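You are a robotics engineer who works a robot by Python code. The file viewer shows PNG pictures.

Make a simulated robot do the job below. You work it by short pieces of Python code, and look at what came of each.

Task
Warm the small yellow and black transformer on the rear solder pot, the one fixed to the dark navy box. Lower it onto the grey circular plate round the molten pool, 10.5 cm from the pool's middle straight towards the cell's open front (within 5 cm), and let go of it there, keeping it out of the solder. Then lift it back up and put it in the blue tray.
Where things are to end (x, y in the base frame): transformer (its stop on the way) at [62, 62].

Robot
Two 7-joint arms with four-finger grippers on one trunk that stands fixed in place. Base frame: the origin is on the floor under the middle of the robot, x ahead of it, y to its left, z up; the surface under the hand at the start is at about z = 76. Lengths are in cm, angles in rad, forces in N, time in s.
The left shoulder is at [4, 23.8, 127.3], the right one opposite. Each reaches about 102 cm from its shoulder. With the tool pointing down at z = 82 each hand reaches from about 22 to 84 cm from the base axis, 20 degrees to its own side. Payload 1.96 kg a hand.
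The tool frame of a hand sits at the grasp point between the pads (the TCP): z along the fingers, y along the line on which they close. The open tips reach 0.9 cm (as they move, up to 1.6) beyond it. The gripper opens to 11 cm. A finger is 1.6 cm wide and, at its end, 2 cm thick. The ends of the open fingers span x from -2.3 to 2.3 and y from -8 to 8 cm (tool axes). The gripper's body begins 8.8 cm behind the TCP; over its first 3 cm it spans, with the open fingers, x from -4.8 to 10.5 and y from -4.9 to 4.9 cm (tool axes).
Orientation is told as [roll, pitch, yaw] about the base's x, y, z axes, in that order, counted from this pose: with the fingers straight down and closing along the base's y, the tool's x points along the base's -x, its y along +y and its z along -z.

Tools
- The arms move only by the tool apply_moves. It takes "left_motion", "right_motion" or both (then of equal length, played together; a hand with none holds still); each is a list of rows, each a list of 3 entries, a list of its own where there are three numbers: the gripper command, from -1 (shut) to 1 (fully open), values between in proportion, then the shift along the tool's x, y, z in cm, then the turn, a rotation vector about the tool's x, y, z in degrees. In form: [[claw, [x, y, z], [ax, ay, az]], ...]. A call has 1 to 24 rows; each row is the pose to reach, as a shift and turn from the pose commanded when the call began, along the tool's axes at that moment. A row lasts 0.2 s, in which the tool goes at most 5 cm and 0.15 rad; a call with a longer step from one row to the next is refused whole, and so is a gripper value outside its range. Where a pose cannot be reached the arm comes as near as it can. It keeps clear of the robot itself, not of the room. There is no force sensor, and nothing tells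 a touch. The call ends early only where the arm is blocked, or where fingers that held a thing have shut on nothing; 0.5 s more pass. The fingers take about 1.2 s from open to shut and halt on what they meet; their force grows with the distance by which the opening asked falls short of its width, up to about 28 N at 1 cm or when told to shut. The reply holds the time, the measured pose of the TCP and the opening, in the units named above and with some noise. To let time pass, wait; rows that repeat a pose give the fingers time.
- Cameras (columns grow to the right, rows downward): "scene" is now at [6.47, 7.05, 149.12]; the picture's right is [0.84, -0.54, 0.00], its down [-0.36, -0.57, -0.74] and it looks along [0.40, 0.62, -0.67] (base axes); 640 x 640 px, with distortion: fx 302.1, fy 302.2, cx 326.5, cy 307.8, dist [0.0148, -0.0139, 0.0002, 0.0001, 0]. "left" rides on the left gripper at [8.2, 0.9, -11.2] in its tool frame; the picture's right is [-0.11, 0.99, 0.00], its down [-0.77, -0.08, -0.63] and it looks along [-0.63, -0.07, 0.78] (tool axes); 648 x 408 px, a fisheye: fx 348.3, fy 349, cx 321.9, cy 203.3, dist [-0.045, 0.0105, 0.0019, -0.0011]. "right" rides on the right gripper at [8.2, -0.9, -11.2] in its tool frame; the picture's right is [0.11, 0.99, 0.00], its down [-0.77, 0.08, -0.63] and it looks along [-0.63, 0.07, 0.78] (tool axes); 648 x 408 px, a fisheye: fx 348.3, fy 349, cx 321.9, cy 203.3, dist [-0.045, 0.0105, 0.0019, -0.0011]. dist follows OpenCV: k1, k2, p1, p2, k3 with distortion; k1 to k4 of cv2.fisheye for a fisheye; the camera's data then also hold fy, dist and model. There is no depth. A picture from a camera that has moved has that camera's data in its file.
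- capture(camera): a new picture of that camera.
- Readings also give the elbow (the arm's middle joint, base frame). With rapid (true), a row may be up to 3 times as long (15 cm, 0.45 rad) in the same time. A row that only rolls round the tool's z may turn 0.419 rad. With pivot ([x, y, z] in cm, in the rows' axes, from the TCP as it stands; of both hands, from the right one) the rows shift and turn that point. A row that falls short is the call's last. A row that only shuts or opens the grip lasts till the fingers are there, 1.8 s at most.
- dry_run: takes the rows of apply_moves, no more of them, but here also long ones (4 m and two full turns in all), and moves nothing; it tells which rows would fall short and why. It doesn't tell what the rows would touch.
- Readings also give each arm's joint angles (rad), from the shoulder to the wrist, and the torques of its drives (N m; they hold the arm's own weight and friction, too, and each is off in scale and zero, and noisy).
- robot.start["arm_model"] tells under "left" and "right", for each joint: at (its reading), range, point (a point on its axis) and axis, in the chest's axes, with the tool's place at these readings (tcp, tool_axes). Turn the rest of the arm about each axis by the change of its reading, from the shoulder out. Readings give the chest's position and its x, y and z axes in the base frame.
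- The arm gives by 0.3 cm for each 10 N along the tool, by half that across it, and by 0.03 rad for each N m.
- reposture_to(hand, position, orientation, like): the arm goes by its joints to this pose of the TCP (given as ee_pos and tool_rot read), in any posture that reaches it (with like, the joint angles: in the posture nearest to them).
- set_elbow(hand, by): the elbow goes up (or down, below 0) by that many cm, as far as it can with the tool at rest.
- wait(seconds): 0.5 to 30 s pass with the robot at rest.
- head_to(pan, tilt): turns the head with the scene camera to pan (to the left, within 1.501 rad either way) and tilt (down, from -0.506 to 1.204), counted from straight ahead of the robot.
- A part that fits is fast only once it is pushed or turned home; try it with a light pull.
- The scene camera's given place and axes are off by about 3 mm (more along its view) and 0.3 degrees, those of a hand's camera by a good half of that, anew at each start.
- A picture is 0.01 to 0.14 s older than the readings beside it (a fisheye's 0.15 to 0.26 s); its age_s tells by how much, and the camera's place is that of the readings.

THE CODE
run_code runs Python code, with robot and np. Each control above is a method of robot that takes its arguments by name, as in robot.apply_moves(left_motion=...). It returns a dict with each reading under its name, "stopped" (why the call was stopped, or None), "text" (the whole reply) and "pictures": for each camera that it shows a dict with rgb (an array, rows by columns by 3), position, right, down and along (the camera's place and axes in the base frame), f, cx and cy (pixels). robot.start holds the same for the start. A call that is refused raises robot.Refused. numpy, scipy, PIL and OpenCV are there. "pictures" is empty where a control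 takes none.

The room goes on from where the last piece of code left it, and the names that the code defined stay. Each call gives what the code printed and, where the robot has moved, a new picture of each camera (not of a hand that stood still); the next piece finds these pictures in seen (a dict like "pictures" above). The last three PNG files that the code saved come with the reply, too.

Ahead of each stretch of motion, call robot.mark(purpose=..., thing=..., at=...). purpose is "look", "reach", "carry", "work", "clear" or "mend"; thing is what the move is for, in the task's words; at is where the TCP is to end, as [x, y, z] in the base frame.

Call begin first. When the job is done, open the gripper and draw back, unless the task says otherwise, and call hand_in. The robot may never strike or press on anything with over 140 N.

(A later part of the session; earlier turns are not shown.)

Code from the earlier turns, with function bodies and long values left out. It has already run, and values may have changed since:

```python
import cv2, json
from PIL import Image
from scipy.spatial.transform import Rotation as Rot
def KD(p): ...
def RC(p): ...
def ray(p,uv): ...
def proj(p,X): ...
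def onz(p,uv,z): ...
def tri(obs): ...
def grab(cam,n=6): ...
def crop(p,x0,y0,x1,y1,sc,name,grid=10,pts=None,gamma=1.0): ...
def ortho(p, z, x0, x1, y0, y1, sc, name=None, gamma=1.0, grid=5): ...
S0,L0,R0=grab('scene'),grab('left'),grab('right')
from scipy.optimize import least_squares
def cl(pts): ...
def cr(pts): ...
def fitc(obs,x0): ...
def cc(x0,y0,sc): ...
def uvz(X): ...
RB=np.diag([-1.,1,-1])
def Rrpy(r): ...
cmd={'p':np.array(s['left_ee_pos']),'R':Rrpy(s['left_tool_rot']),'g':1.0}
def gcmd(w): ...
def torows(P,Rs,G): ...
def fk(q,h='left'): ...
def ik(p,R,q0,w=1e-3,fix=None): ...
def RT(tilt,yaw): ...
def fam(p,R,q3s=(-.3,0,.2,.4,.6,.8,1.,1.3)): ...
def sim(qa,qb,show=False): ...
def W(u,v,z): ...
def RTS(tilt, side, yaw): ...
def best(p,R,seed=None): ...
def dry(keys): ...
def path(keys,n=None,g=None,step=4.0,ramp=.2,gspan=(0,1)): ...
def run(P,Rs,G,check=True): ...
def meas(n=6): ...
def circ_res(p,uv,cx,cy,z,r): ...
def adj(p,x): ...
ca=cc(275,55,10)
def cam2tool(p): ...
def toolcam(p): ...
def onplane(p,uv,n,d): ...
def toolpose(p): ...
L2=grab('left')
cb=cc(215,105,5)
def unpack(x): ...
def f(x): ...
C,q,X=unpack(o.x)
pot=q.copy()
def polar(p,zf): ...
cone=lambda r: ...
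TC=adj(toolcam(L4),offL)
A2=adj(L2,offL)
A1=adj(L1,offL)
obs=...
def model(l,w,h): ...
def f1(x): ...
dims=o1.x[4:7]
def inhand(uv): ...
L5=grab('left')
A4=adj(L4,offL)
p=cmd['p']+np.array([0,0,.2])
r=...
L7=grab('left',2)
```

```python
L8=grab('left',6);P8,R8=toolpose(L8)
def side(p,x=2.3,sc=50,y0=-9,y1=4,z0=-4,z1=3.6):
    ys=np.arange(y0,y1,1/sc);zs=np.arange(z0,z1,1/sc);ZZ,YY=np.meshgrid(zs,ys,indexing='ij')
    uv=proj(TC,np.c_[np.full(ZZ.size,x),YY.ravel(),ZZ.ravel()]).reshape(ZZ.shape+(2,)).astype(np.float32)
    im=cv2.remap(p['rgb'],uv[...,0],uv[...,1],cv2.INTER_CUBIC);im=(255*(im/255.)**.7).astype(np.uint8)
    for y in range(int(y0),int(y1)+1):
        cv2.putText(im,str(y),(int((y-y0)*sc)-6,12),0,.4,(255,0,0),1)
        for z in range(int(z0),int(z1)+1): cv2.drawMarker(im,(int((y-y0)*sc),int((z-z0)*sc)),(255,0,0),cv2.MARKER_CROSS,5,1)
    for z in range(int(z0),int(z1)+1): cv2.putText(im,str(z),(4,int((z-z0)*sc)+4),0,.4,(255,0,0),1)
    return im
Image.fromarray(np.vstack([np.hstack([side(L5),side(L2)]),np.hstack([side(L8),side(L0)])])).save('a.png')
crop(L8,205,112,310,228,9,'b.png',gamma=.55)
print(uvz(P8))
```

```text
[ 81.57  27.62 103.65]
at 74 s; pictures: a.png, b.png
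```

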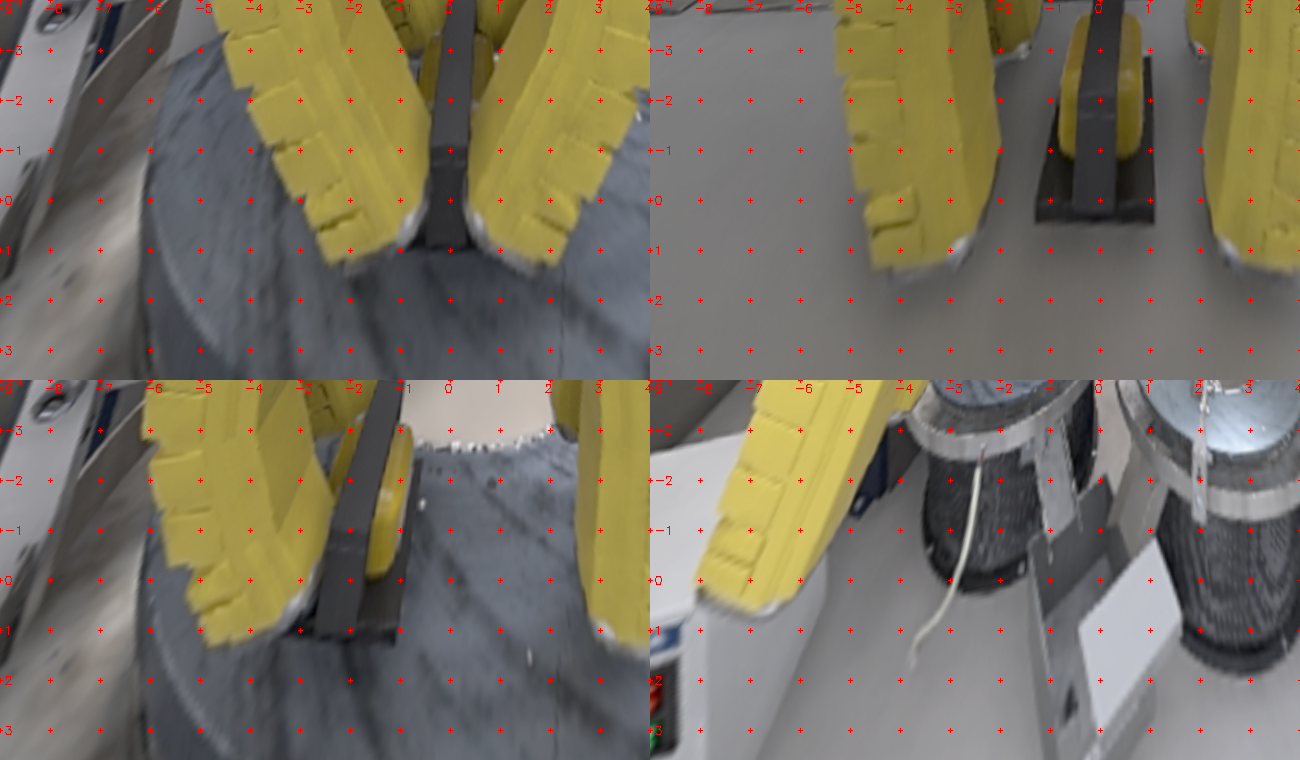

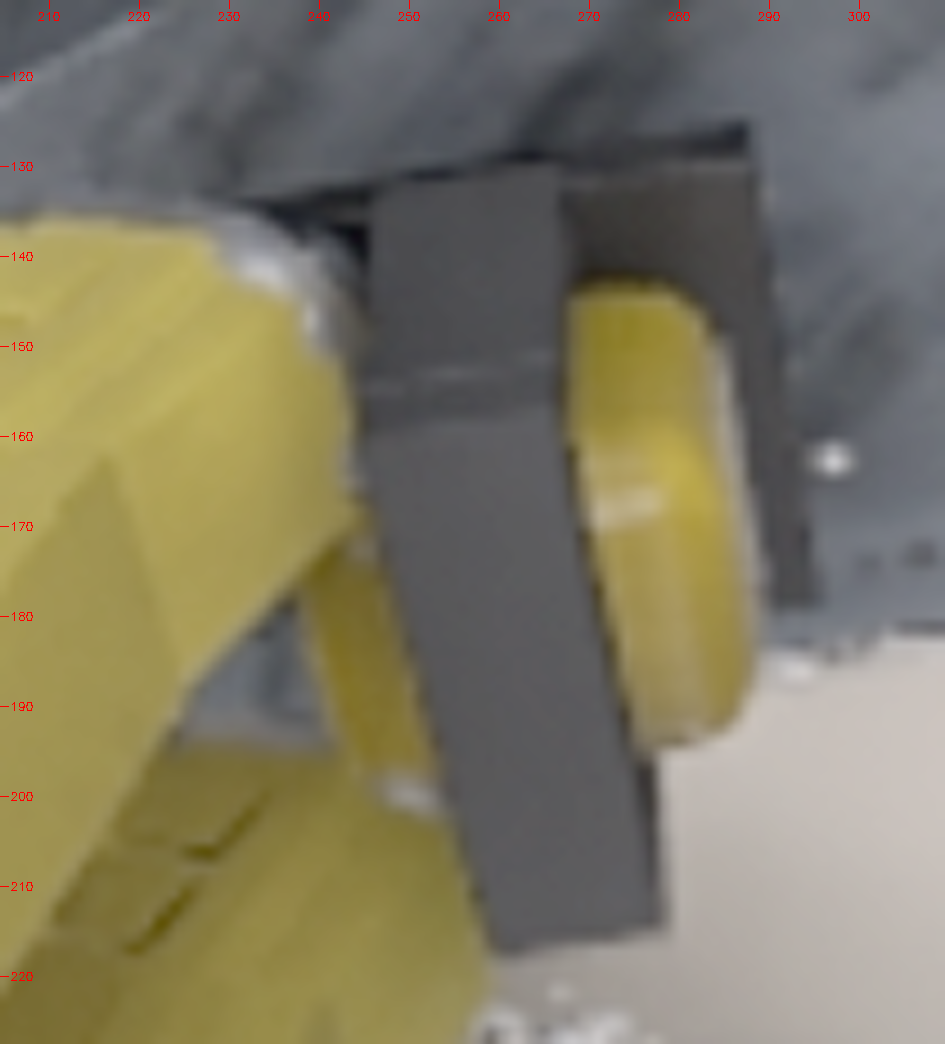

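```python
c8=cc(205,112,9)
# full model in the core-top frame: 6 core corners + base corners
def fullmodel(b):
    l,w,zt,zb=b
    return np.vstack([model(*dims),[[-l/2,w/2,zt],[-l/2,w/2,zb],[l/2,w/2,zt],[-l/2,-w/2,zt],[-l/2,-w/2,zb],[l/2,-w/2,zt]]])
ob1=obs['L1']+[ca(612,182),ca(610,148),ca(613,494),ca(161,207),ca(160,175),ca(197,516)]
ob2=obs['L2']+[cb(657,153),cb(654,124),cb(676,394),cb(328,186),cb(328,157)]
def f1(x):
    M=fullmodel(x[4:8])@Rot.from_euler('z',x[3]).as_matrix().T+x[:3]
    return np.r_[(proj(A1,M)-ob1).ravel(),(proj(A2,M[:11]+x[8:11])-ob2).ravel(),x[8:11]/.15*.5]
o1=least_squares(f1,[55.1,32.5,78.8,.48,2.9,2.65,-2,-2.3,0,0,0]);print(o1.x,np.std(o1.fun));FM=fullmodel(o1.x[4:8])
def pose(uv,x0=[0,0,0,0,0,0]):
    idx=[i for i,a in enumerate(uv) if a is not None];uv=np.array([uv[i] for i in idx])
    f2=lambda x:(proj(TC,FM[idx]@(RB@Rot.from_euler('yxz',x[3:6]).as_matrix()).T+x[:3])-uv).ravel()
    o2=least_squares(f2,x0);Ro=RB@Rot.from_euler('yxz',o2.x[3:6]).as_matrix()
    print('top',o2.x[:3],'pitch,roll,yaw',np.degrees(o2.x[3:]),'res',np.std(o2.fun).round(2),'foot',o2.x[:3]-2.85*Ro[:,2])
    return o2.x[:3],Ro
t8,Ro8=pose([c8(492,955),c8(668,932),c8(356,432),c8(568,405),c8(370,190),c8(560,163),c8(752,160),c8(750,121),c8(822,604)])
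ft=P8+R8@(t8-2.85*Ro8[:,2]);print(ft,uvz(ft),np.hypot(*(ft[:2]-pot[:2])),cone(np.hypot(*(ft[:2]-pot[:2]))))
def jac(qq):
    P0,R0_,_=fk(qq);J=[]
    for i in range(7):
        d=np.zeros(7);d[i]=1e-5;P1,R1,_=fk(np.array(qq)+d);J.append((P1-P0)/1e-5/100)
    return np.array(J)
J=jac([1.082,0.073,0.956,1.553,1.466,2.447,1.473])
dt=np.array([29.51,3.66,-6.17,1.33,.38,.49,-.04])-np.array([32.6,5.9,-7.9,3.0,.29,.09,.03])
print(uvz(-np.linalg.lstsq(J,dt,rcond=None)[0]))
```

```text
[54.96 32.4  78.92  0.48  2.72  2.61 -2.05 -2.39  0.02 -0.03  0.01] 0.40888986817423667
top [ 0.22 -2.35  0.09] pitch,roll,yaw [ 4.08 -7.46 -1.55] res 0.36 foot [ 0.44 -2.71  2.91]
[ 62.31  58.9  100.75] [ 82.04  24.92 100.75] 11.1410267185084 100.24848133089402
[0.11 1.74 5.88]
at 74 s; pictures: none, as the robot has not moved
```

```python
robot.mark(purpose='mend',thing='transformer',at=[float(x) for x in cmd['p']])
r=robot.wait(seconds=12);print(r['clock'],r['left_gripper_width'],r['left_ee_pos'],r['left_tool_rot'],r['left_joint torques'])
L9=grab('left',3)
Image.fromarray(np.hstack([crop(p_,160,105,310,235,5,None,gamma=.55) for p_ in(L8,L9)])).save('a.png')
```

```text
86.5 6.19 [60.9, 61.09, 103.53] [-0.001, -0.312, 0.466] [29.0, 4.83, -6.19, 1.3, 0.08, -0.01, 0.02]
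at 86 s; pictures: scene, a.png
```

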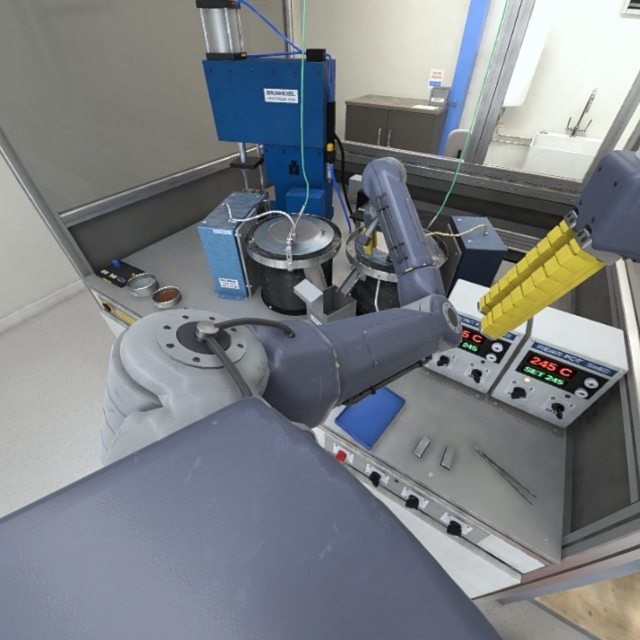

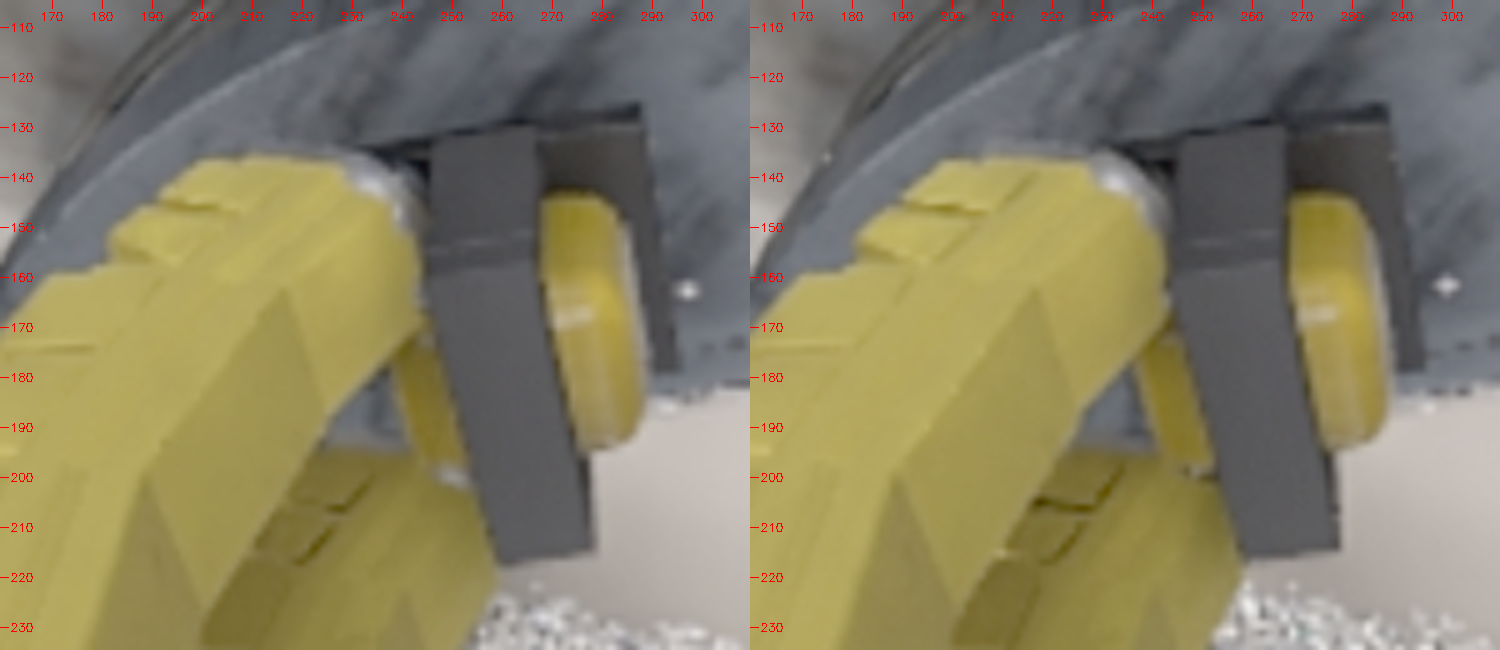

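```python
robot.mark(purpose='mend',thing='transformer',at=[float(x) for x in cmd['p']+cmd['R']@np.array([0,.5,.4])])
tq0=np.array([31.5,5.5,-7.6,2.7,.29,.09,.03])
def force(r): return uvz(-np.linalg.lstsq(J,np.array(r['left_joint torques'])-tq0,rcond=None)[0])
b=cmd['p'].copy();Rc=cmd['R']
st=[([0,0,.2],6),([0,0,.4],6),([0,.17,.4],6.6),([0,.34,.4],7.2),([0,.5,.4],7.8)]
r=run([b+Rc@np.array(d) for d,w in st],[Rc]*len(st),[gcmd(w) for d,w in st],check=False);print(force(r))
L10=grab('left',3)
Image.fromarray(np.hstack([crop(p_,140,105,310,245,4,None,gamma=.55) for p_ in(L9,L10)])).save('a.png')
```

```text
stopped None | cmd [ 60.9   61.59 102.81] [-0.0, -0.314, 0.463]
clock: 87.7
left_ee_pos: [60.9, 61.54, 103.26]
left_tool_rot: [-0.002, -0.317, 0.459]
left_gripper_width: 7.93
left_joint angles: [1.082, 0.082, 0.96, 1.546, 1.48, 2.443, 1.471]
left_joint torques: [28.15, 4.5, -5.48, 0.39, 0.18, 0.11, -0.01]
left_elbow: [43.28, 30.0, 108.33]
left joints allow a turn about the tool's z of: [4.538, -1.571]
head pan, tilt: [1.005, 0.738]
[-4.4  -0.66  7.85]
at 88 s; pictures: scene, left, a.png
```

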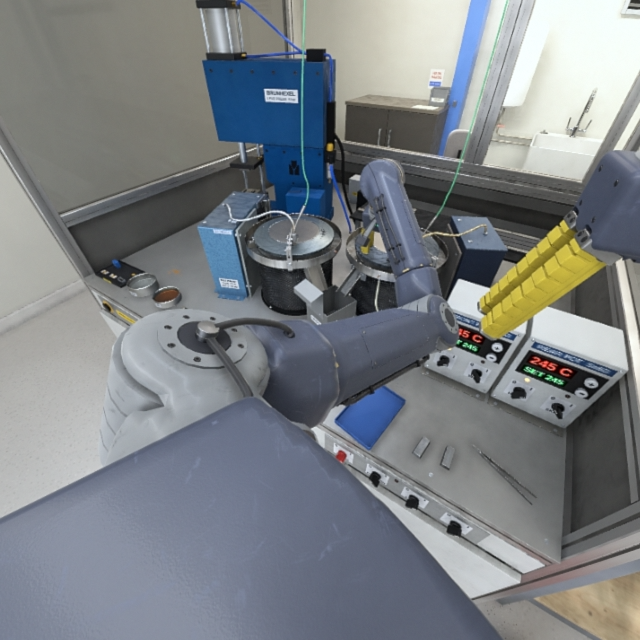

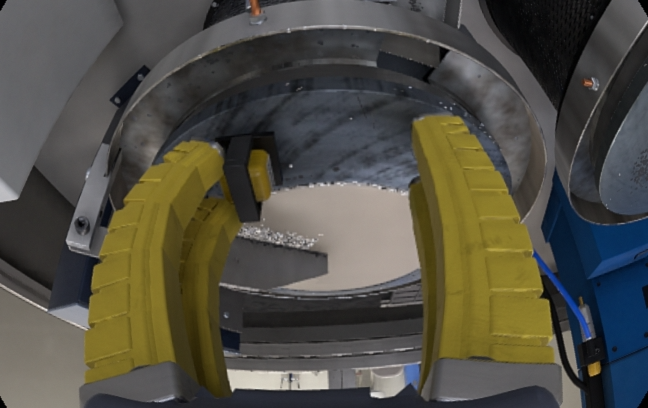

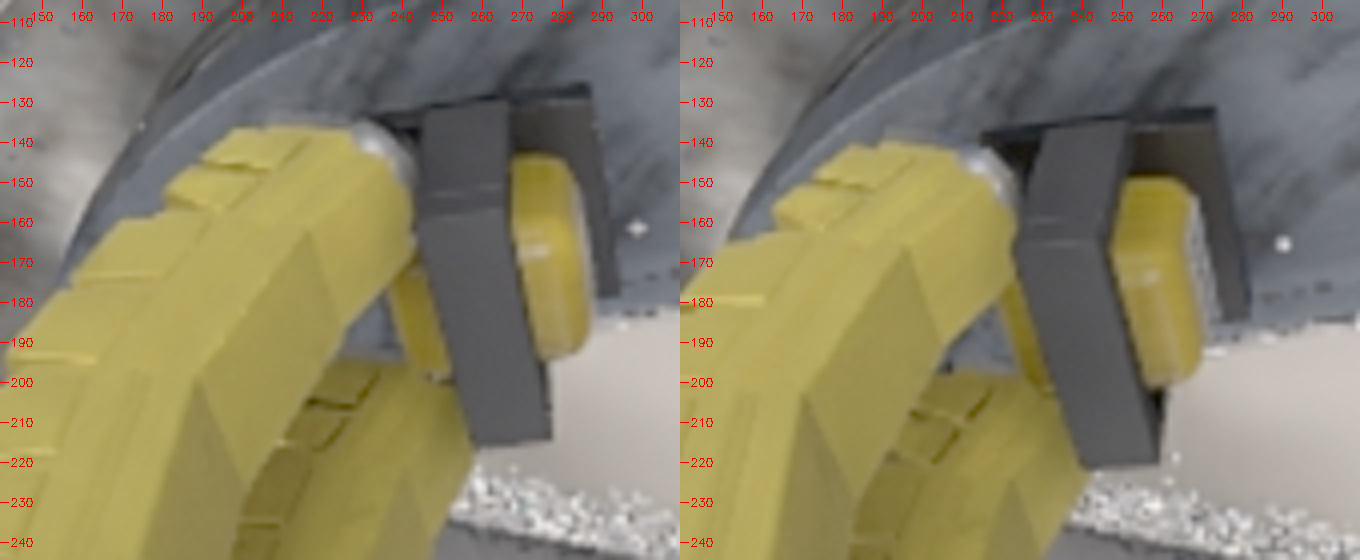

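```python
kw=dict(sc=45,y0=-9,y1=0,z0=-9,z1=3)
def mir(p):
    ys=np.arange(9,0,-1/45);zs=np.arange(-9,3,1/45);ZZ,YY=np.meshgrid(zs,ys,indexing='ij')
    uv=proj(TC,np.c_[np.full(ZZ.size,2.3),YY.ravel(),ZZ.ravel()]).reshape(ZZ.shape+(2,)).astype(np.float32)
    return (255*(cv2.remap(p['rgb'],uv[...,0],uv[...,1],cv2.INTER_CUBIC)/255.)**.7).astype(np.uint8)
Image.fromarray(np.hstack([side(L9,**kw),side(L10,**kw),mir(L10),side(L0,**kw)])).save('a.png')
crop(L10,185,118,295,232,9,'b.png',gamma=.55)
```

```text
at 88 s; pictures: a.png, b.png
```

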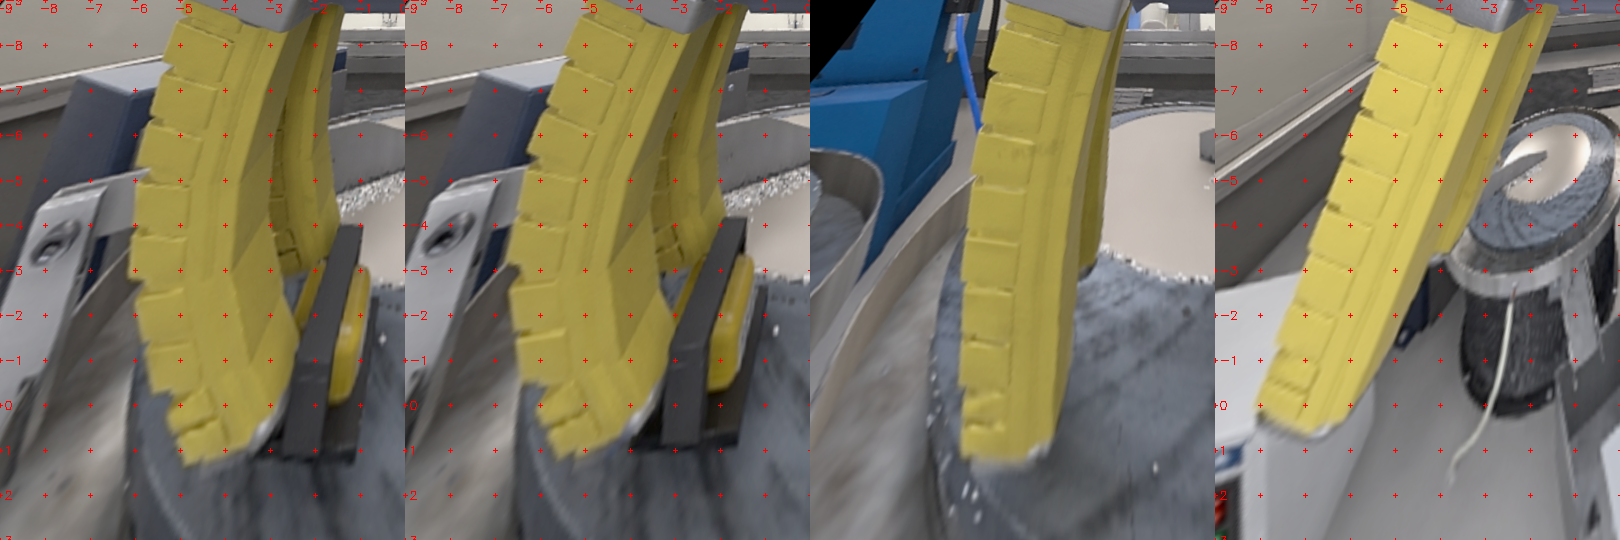

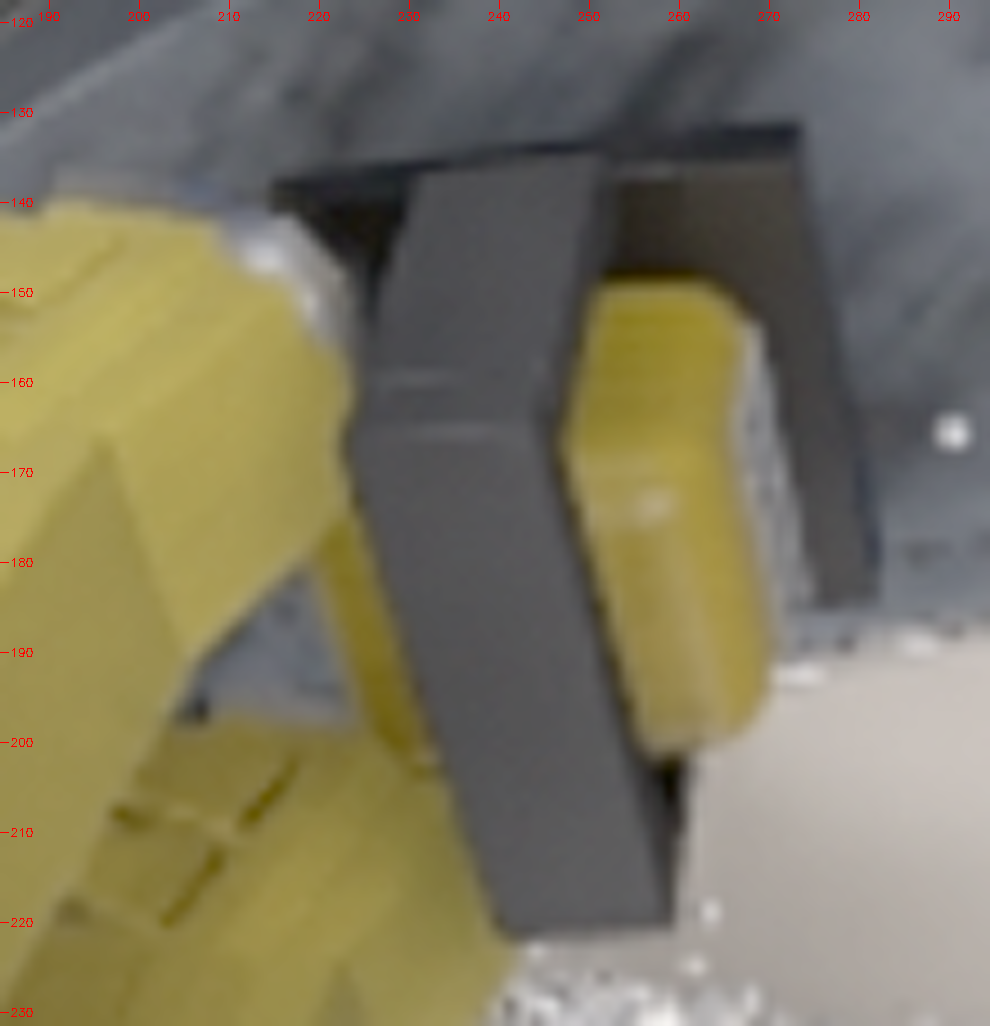

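```python
b=cmd['p'].copy()
st=[([0,0,.25],7.8),([0,.2,.35],8.4),([0,.4,.42],9.0),([0,.55,.5],9.5)]
robot.mark(purpose='mend',thing='transformer',at=[float(x) for x in b+Rc@np.array(st[-1][0])])
r=run([b+Rc@np.array(d) for d,w in st],[Rc]*len(st),[gcmd(w) for d,w in st],check=False);print(force(r))
L11=grab('left',3)
Image.fromarray(np.hstack([crop(p_,120,105,300,250,4,None,gamma=.55) for p_ in(L10,L11)])).save('a.png')
Image.fromarray(np.hstack([side(L10,**kw),side(L11,**kw),mir(L11),side(L0,**kw)])).save('b.png')
```

```text
stopped None | cmd [ 60.79  62.15 102.33] [-0.0, -0.314, 0.463]
clock: 88.8
left_ee_pos: [60.68, 62.13, 102.96]
left_tool_rot: [-0.012, -0.321, 0.463]
left_gripper_width: 9.77
left_joint angles: [1.079, 0.096, 0.967, 1.538, 1.499, 2.442, 1.473]
left_joint torques: [25.96, 5.54, -5.0, 0.02, -0.3, -0.54, 0.02]
left_elbow: [43.48, 30.74, 108.33]
left joints allow a turn about the tool's z of: [4.538, -1.396]
head pan, tilt: [1.005, 0.738]
[-5.19 -2.97 11.05]
at 89 s; pictures: scene, left, a.png, b.png
```

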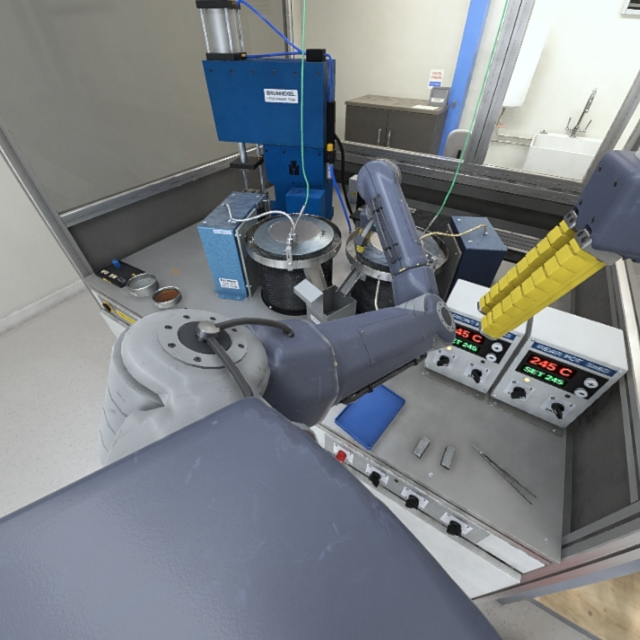

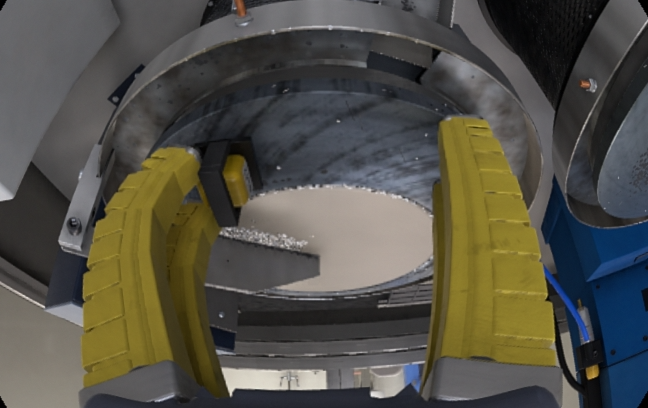

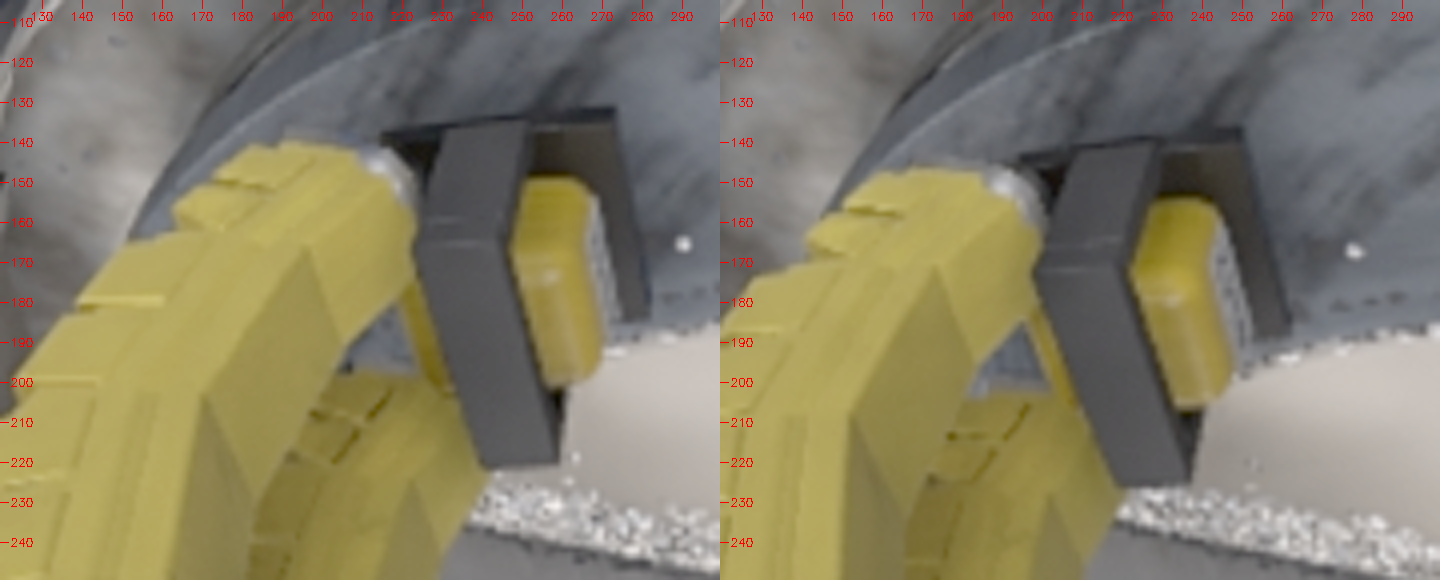

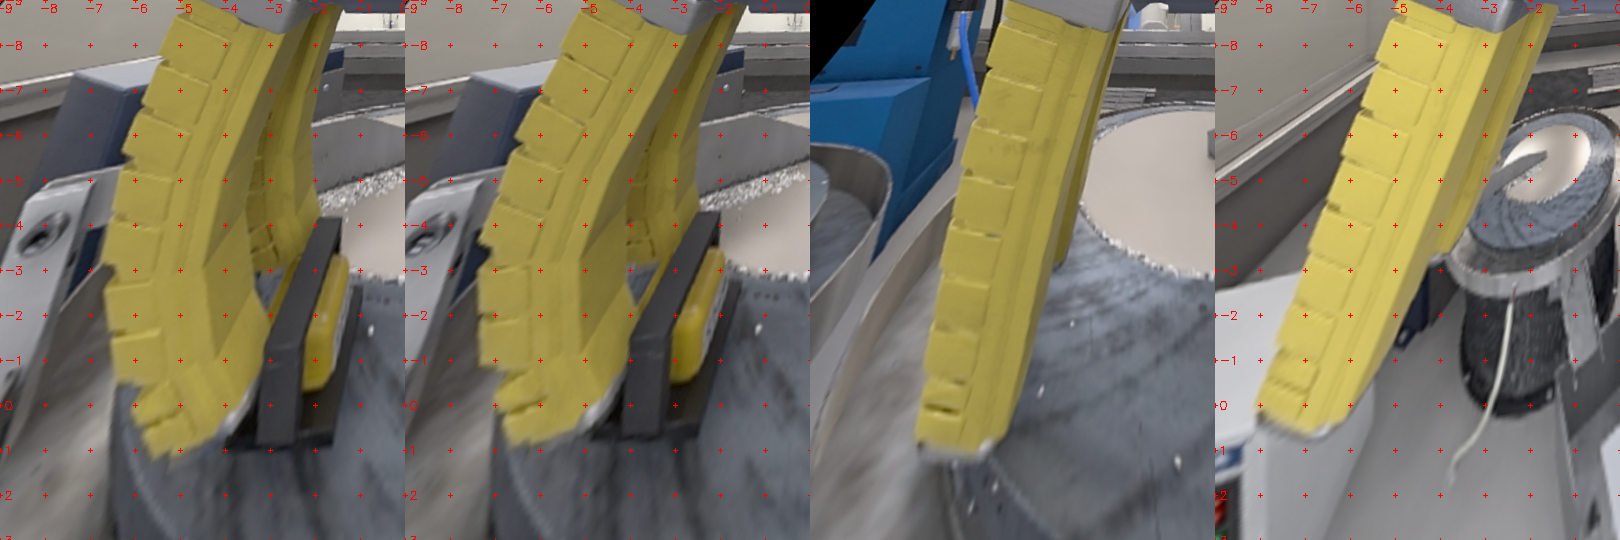

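```python
b=cmd['p'].copy()
st=[([0,0,.3],9.5),([0,.2,.5],10),([0,.4,.65],10.5),([0,.55,.8],11)]
robot.mark(purpose='mend',thing='transformer',at=[float(x) for x in b+Rc@np.array(st[-1][0])])
r=run([b+Rc@np.array(d) for d,w in st],[Rc]*len(st),[gcmd(w) for d,w in st],check=False);print(force(r))
L12=grab('left',3)
Image.fromarray(np.hstack([crop(p_,110,105,290,250,4,None,gamma=.55) for p_ in(L11,L12)])).save('a.png')
Image.fromarray(np.hstack([side(L11,**kw),side(L12,**kw),mir(L12),side(L0,**kw)])).save('b.png')
```

```text
stopped None | cmd [ 60.77  62.76 101.57] [-0.0, -0.314, 0.463]
clock: 90.2
left_ee_pos: [60.76, 62.76, 102.16]
left_tool_rot: [-0.013, -0.319, 0.465]
left_gripper_width: 11.11
left_joint angles: [1.061, 0.108, 0.967, 1.52, 1.538, 2.423, 1.499]
left_joint torques: [25.76, 5.67, -5.59, 1.13, -0.45, -0.61, -0.12]
left_elbow: [43.38, 31.44, 107.73]
left joints allow a turn about the tool's z of: [4.538, -1.396]
head pan, tilt: [1.005, 0.738]
[-0.31 -2.47  8.99]
at 90 s; pictures: scene, left, a.png, b.png
```

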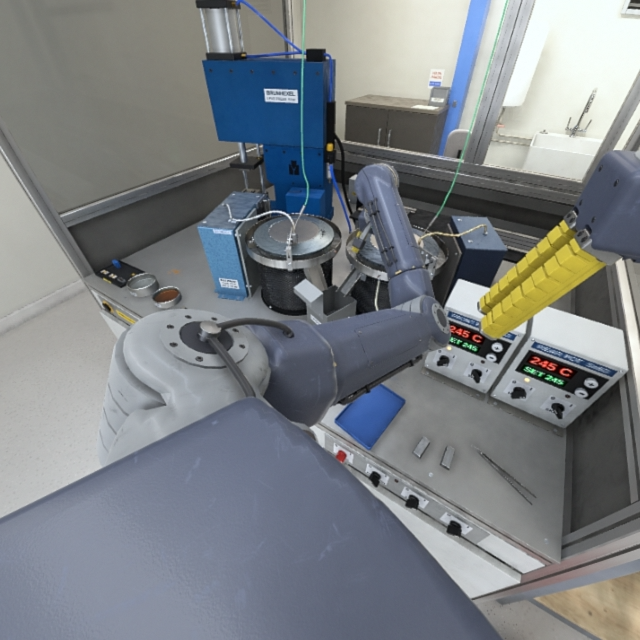

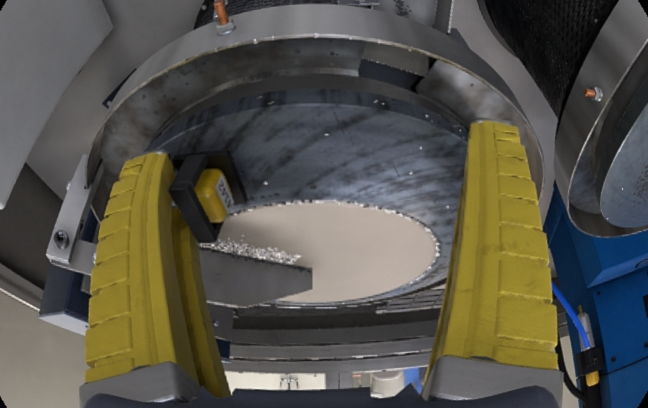

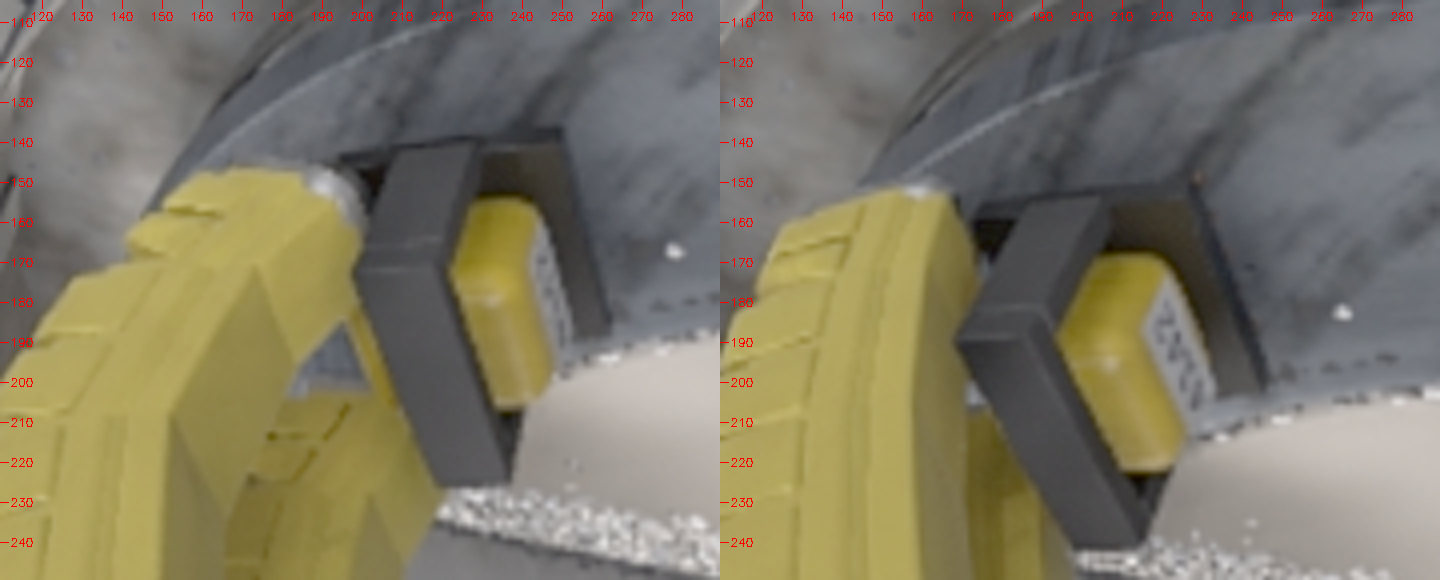

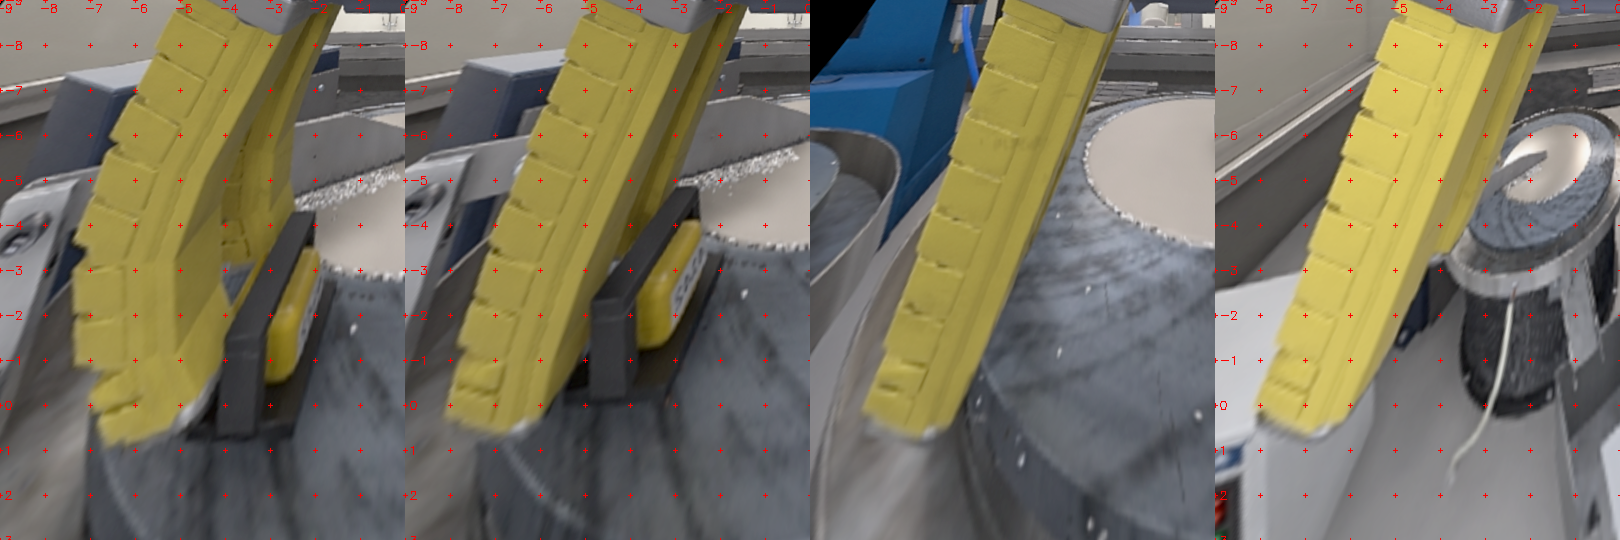

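```python
b=cmd['p'].copy()
st=[([0,-.15,-.3],11),([0,-.5,-.75],11),([0,-1.1,-1.1],11),([0,-1.5,-1.2],11)]
robot.mark(purpose='clear',thing='transformer',at=[float(x) for x in b+Rc@np.array(st[-1][0])])
r=run([b+Rc@np.array(d) for d,w in st],[Rc]*len(st),[gcmd(w) for d,w in st],check=False);print(force(r))
L13=grab('left',4)
crop(L13,130,100,310,245,6,'a.png',gamma=.55)
```

```text
stopped None | cmd [ 61.11  61.25 102.71] [-0.0, -0.314, 0.463]
clock: 91.5
left_ee_pos: [61.08, 61.35, 102.84]
left_tool_rot: [0.004, -0.318, 0.459]
left_gripper_width: 11.0
left_joint angles: [1.07, 0.079, 0.951, 1.545, 1.496, 2.429, 1.497]
left_joint torques: [33.09, 5.69, -7.36, 3.14, 0.23, 0.18, -0.03]
left_elbow: [43.25, 30.07, 108.09]
left joints allow a turn about the tool's z of: [4.538, -1.396]
head pan, tilt: [1.005, 0.738]
[ 0.54  0.2  -2.14]
at 91 s; pictures: scene, left, a.png
```

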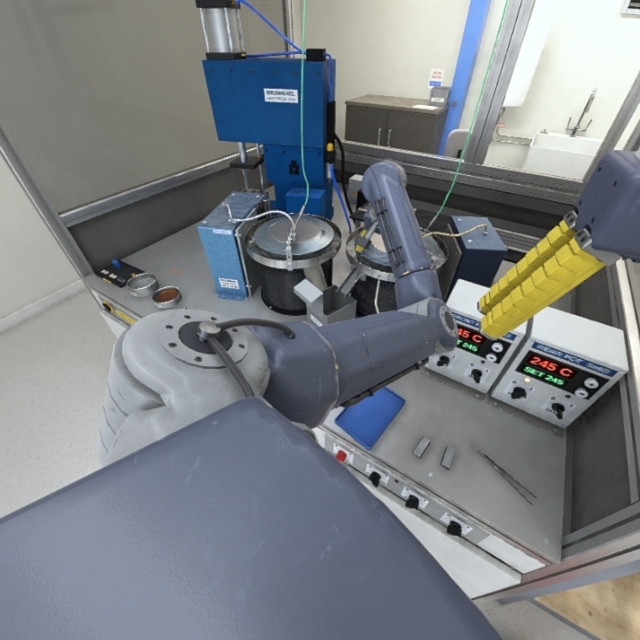

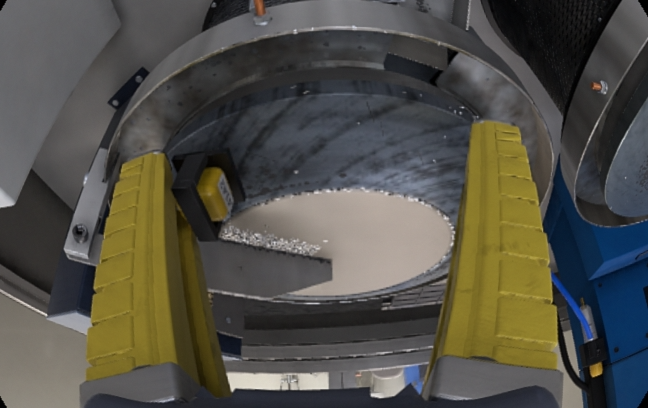

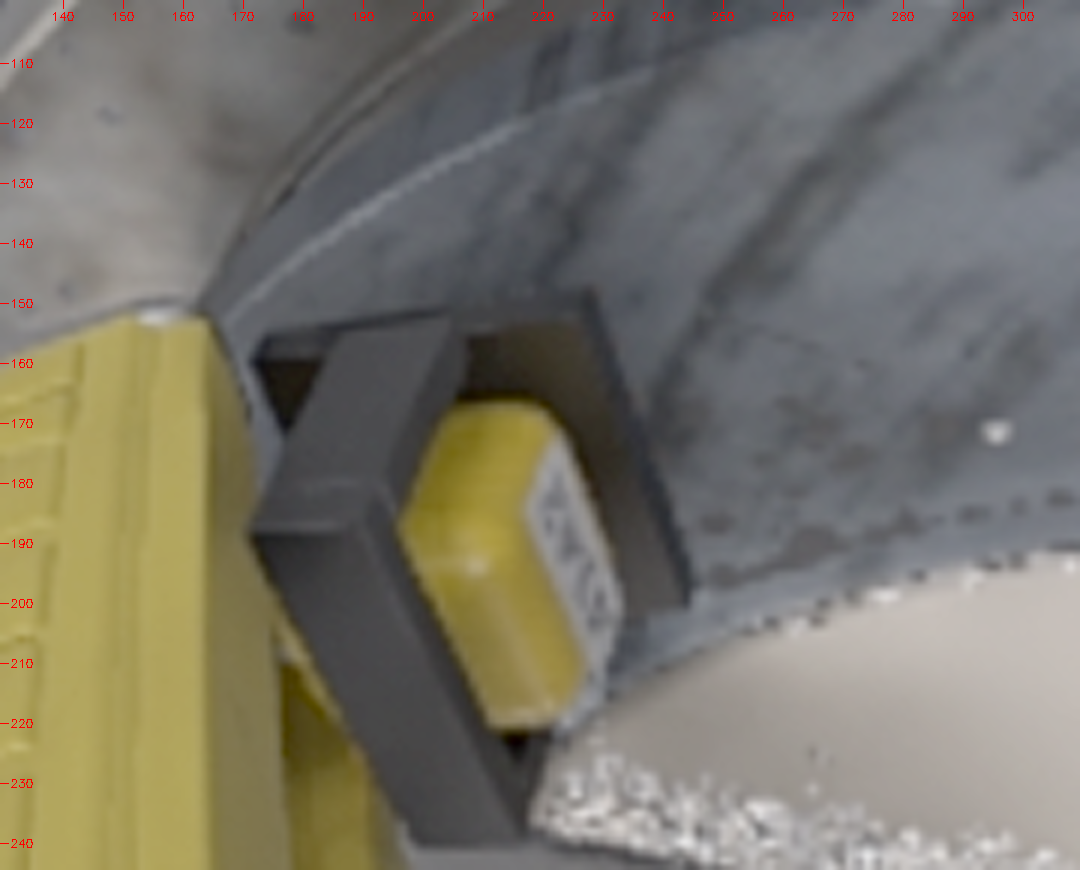

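```python
c13=cc(130,100,6);P13,R13=toolpose(L13)
t13,Ro13=pose([c13(410,845),c13(527,845),c13(248,533),c13(376,518),c13(327,325),c13(456,314),c13(588,316),c13(594,285),c13(680,608),c13(256,362),c13(264,333)],[0,-4.5,-1,0,0,0])
ft=P13+R13@(t13-2.85*Ro13[:,2]);print(ft,uvz(ft),np.hypot(*(ft[:2]-pot[:2])),cone(np.hypot(*(ft[:2]-pot[:2]))))
def overlay(im,t,Ro,sc,y0,z0):
    im=im.copy()
    for w,za,zb,col in[(.89,0,-2.05,(0,255,255)),(2.1,-.5,-1.85,(255,0,255)),(2.61,-2.05,-2.39,(0,255,0))]:
        pts=np.array([[0,-w/2,za],[0,w/2,za],[0,w/2,zb],[0,-w/2,zb]])@Ro.T+t
        cv2.polylines(im,[np.int32((pts[:,1:]-[y0,z0])*sc)],True,col,1)
    return im
k2=dict(sc=80,y0=-9,y1=0,z0=-5,z1=3.5)
Image.fromarray(np.hstack([overlay(side(L8,**k2),t8,Ro8,80,-9,-5),overlay(side(L13,**k2),t13,Ro13,80,-9,-5)])).save('a.png')
S13=grab('scene');crop(S13,335,215,425,295,11,'b.png',gamma=.8)
```

```text
top [ 0.16 -4.96 -1.14] pitch,roll,yaw [ 5.85  0.87 -0.27] res 0.77 foot [ 0.45 -4.92  1.69]
[ 63.25  56.96 100.92] [ 82.01  22.77 100.92] 11.841057821168047 100.07192259481401
at 91 s; pictures: a.png, b.png
```

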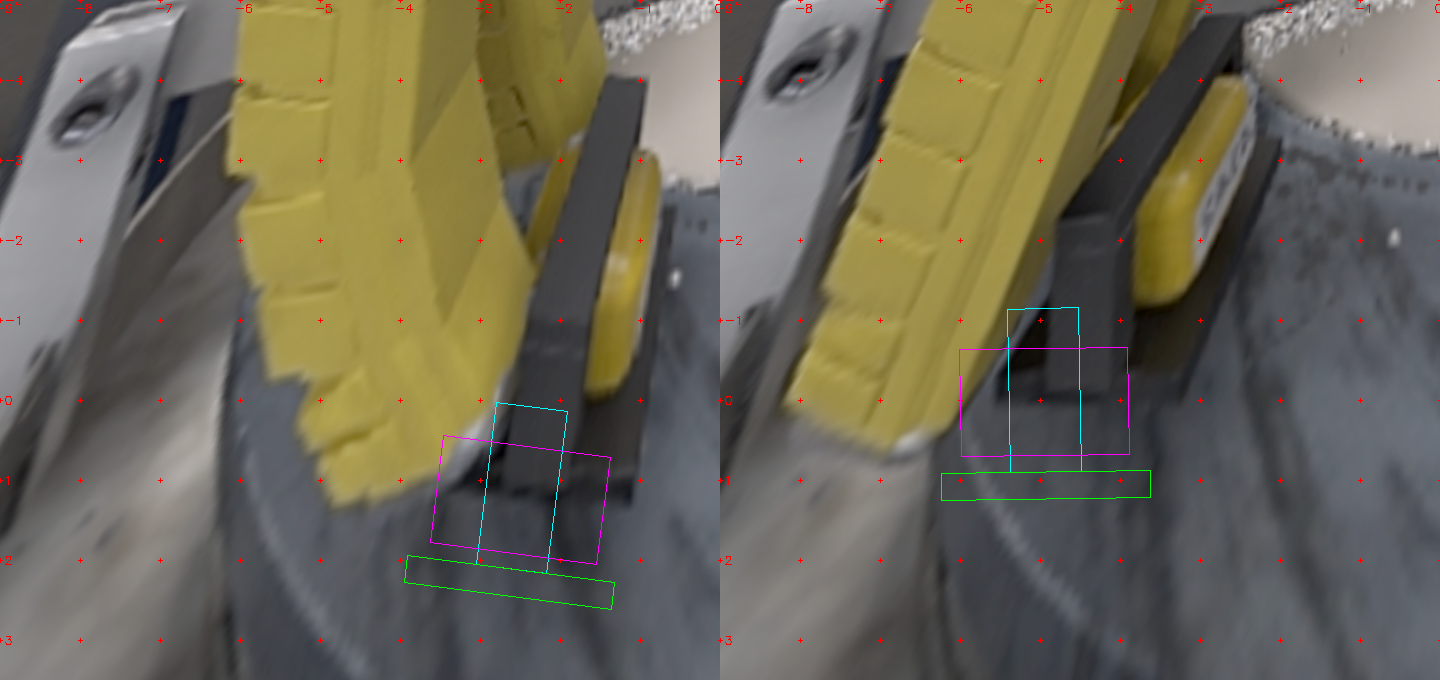

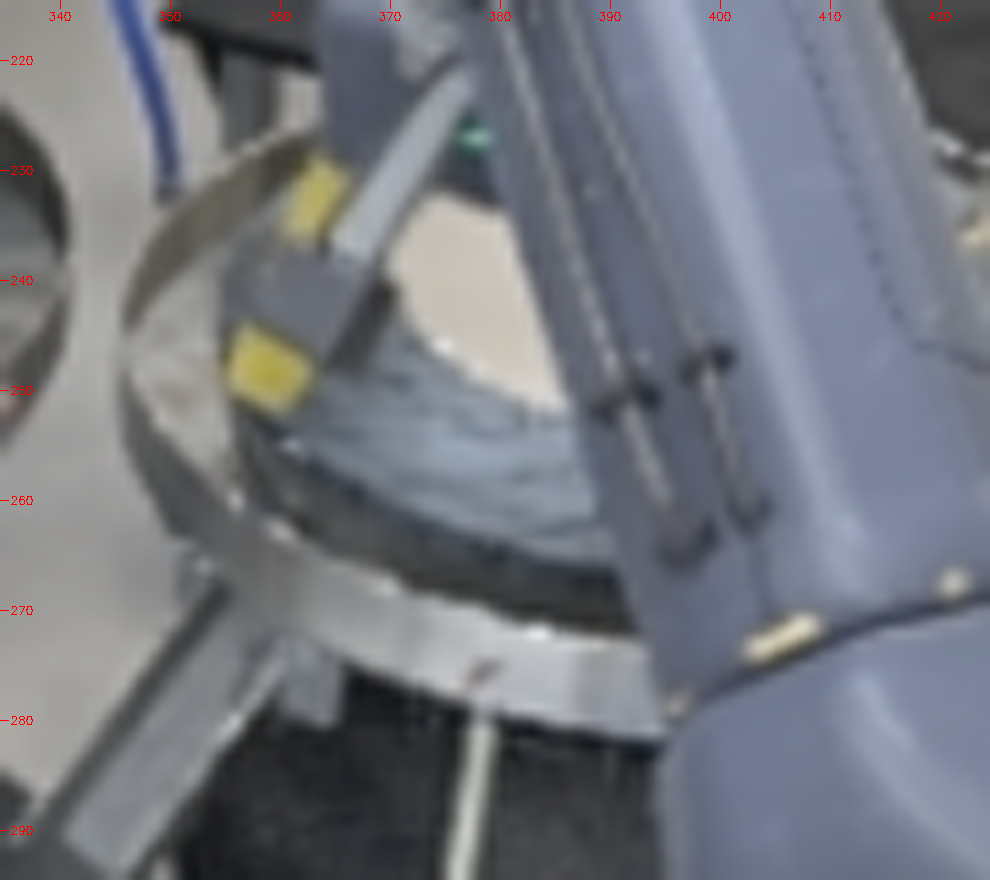

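```python
ftool=t13-2.85*Ro13[:,2]
P12,R12=toolpose(L12);ft=P12+R12@ftool;rr=np.hypot(*(ft[:2]-pot[:2]));print('L12 foot',uvz(ft),rr,ft[2]-cone(rr))
# front pot rim
cf=cc(500,20,5)
fr4=[cf(*a) for a in[(735,75),(600,195),(480,315),(370,445),(280,575),(215,690),(187,800),(215,885),(290,935),(420,953),(570,935),(720,892)]]
fr0=[cl([a])[0] for a in[(945,600),(928,680),(930,760),(965,850),(1040,930)]]+[(385,277.5),(420,274),(380,163),(410,158),(440,162.5)]
oo=least_squares(lambda x:np.r_[circ_res(A4,fr4,*x),circ_res(C['L0'],fr0,*x)],[46,89,99.4,16],loss='soft_l1');print(oo.x,np.std(oo.fun),uvz(oo.x[:3]));fpot=oo.x
def tips(P,R):
    for y,z in((5.9,.3),(6.6,.8),(8.1,.3),(-6.6,.8),(-8.1,.3)):
        for x in(-2.3,2.3):
            X_=P+R@np.array([x,y,z]);rr=np.hypot(*(X_[:2]-pot[:2]));print('  ',(x,y,z),uvz(X_),'r',rr.round(1),'above cone',(X_[2]-cone(rr)).round(2),'r2',np.hypot(*(X_[:2]-fpot[:2])).round(1))
for v,sd,yaw in((29.3,-6,26.5),):
    F=W(82.6,v,0);F[2]=cone(np.hypot(*(F[:2]-pot[:2])));Rn=RTS(19,sd,yaw);Pn=F-Rn@ftool;print(v,sd,Pn);tips(Pn,Rn)
```

```text
L12 foot [ 82.43  24.07 100.39] 10.985236058418607 0.10258048361184535
[ 45.99  88.24 100.03  15.73] 0.6928488483267589 [ 80.51  58.46 100.03]
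29.3 -6 [ 58.56  67.59 101.65]
   (-2.3, 5.9, 0.3) [ 84.93  40.25 101.51] r 15.1 above cone 2.26 r2 18.7
   (2.3, 5.9, 0.3) [ 80.58  40.17 100.01] r 17.7 above cone 1.43 r2 18.3
   (-2.3, 6.6, 0.8) [ 85.1   40.89 100.97] r 15.6 above cone 1.83 r2 18.2
   (2.3, 6.6, 0.8) [80.75 40.81 99.47] r 18.1 above cone 0.97 r2 17.7
   (-2.3, 8.1, 0.3) [ 84.97  42.43 101.28] r 17.0 above cone 2.51 r2 16.6
   (2.3, 8.1, 0.3) [80.62 42.35 99.79] r 19.3 above cone 1.61 r2 16.1
   (-2.3, -6.6, 0.8) [ 84.88  27.76 102.32] r 8.0 above cone 1.29 r2 31.0
   (2.3, -6.6, 0.8) [ 80.53  27.68 100.83] r 12.4 above cone 0.89 r2 30.8
   (-2.3, -8.1, 0.3) [ 84.69  26.32 102.95] r 8.3 above cone 1.98 r2 32.4
   (2.3, -8.1, 0.3) [ 80.34  26.24 101.45] r 12.6 above cone 1.57 r2 32.2
at 91 s; pictures: none, as the robot has not moved
```

```python
def footpose(u,v,dz,sd,tilt=19,yaw=26.5):
    F=W(u,v,0);F[2]=cone(np.hypot(*(F[:2]-pot[:2])))+dz;Rn=RTS(tilt,sd,yaw);return F-Rn@ftool,Rn
k1=footpose(82.3,26.8,1.1,-5);k2_=footpose(82.5,28,.5,-6);k3=footpose(82.7,28,-.35,-6);k4=footpose(82.7,26,-.35,-6)
robot.mark(purpose='mend',thing='transformer',at=[float(x) for x in k4[0]])
P_,Rs_,G_=path([k1,k2_,k3],n=8,ramp=.35)
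for a in(.15,.4,.7,1): P_.append(k3[0]+a*(k4[0]-k3[0]));Rs_.append(k4[1]);G_.append(1.0)
r=run(P_,Rs_,G_);print(force(r))
L14=grab('left',4)
Image.fromarray(np.hstack([crop(p_,130,110,280,255,5,None,gamma=.55) for p_ in(L13,L14)])).save('a.png')
```

```text
stopped None | cmd [ 60.12  64.68 101.34] [-0.109, -0.331, 0.481]
clock: 94.3
left_ee_pos: [60.03, 64.84, 101.34]
left_tool_rot: [-0.1, -0.33, 0.478]
left_gripper_width: 11.0
left_joint angles: [1.075, 0.162, 1.03, 1.484, 1.578, 2.456, 1.447]
left_joint torques: [31.0, 5.21, -7.37, 2.1, 0.88, 0.78, -0.02]
left_elbow: [42.76, 33.82, 108.09]
left joints allow a turn about the tool's z of: [5.411, -1.571]
head pan, tilt: [1.005, 0.738]
[-2.79  0.13  1.78]
at 94 s; pictures: scene, left, a.png
```

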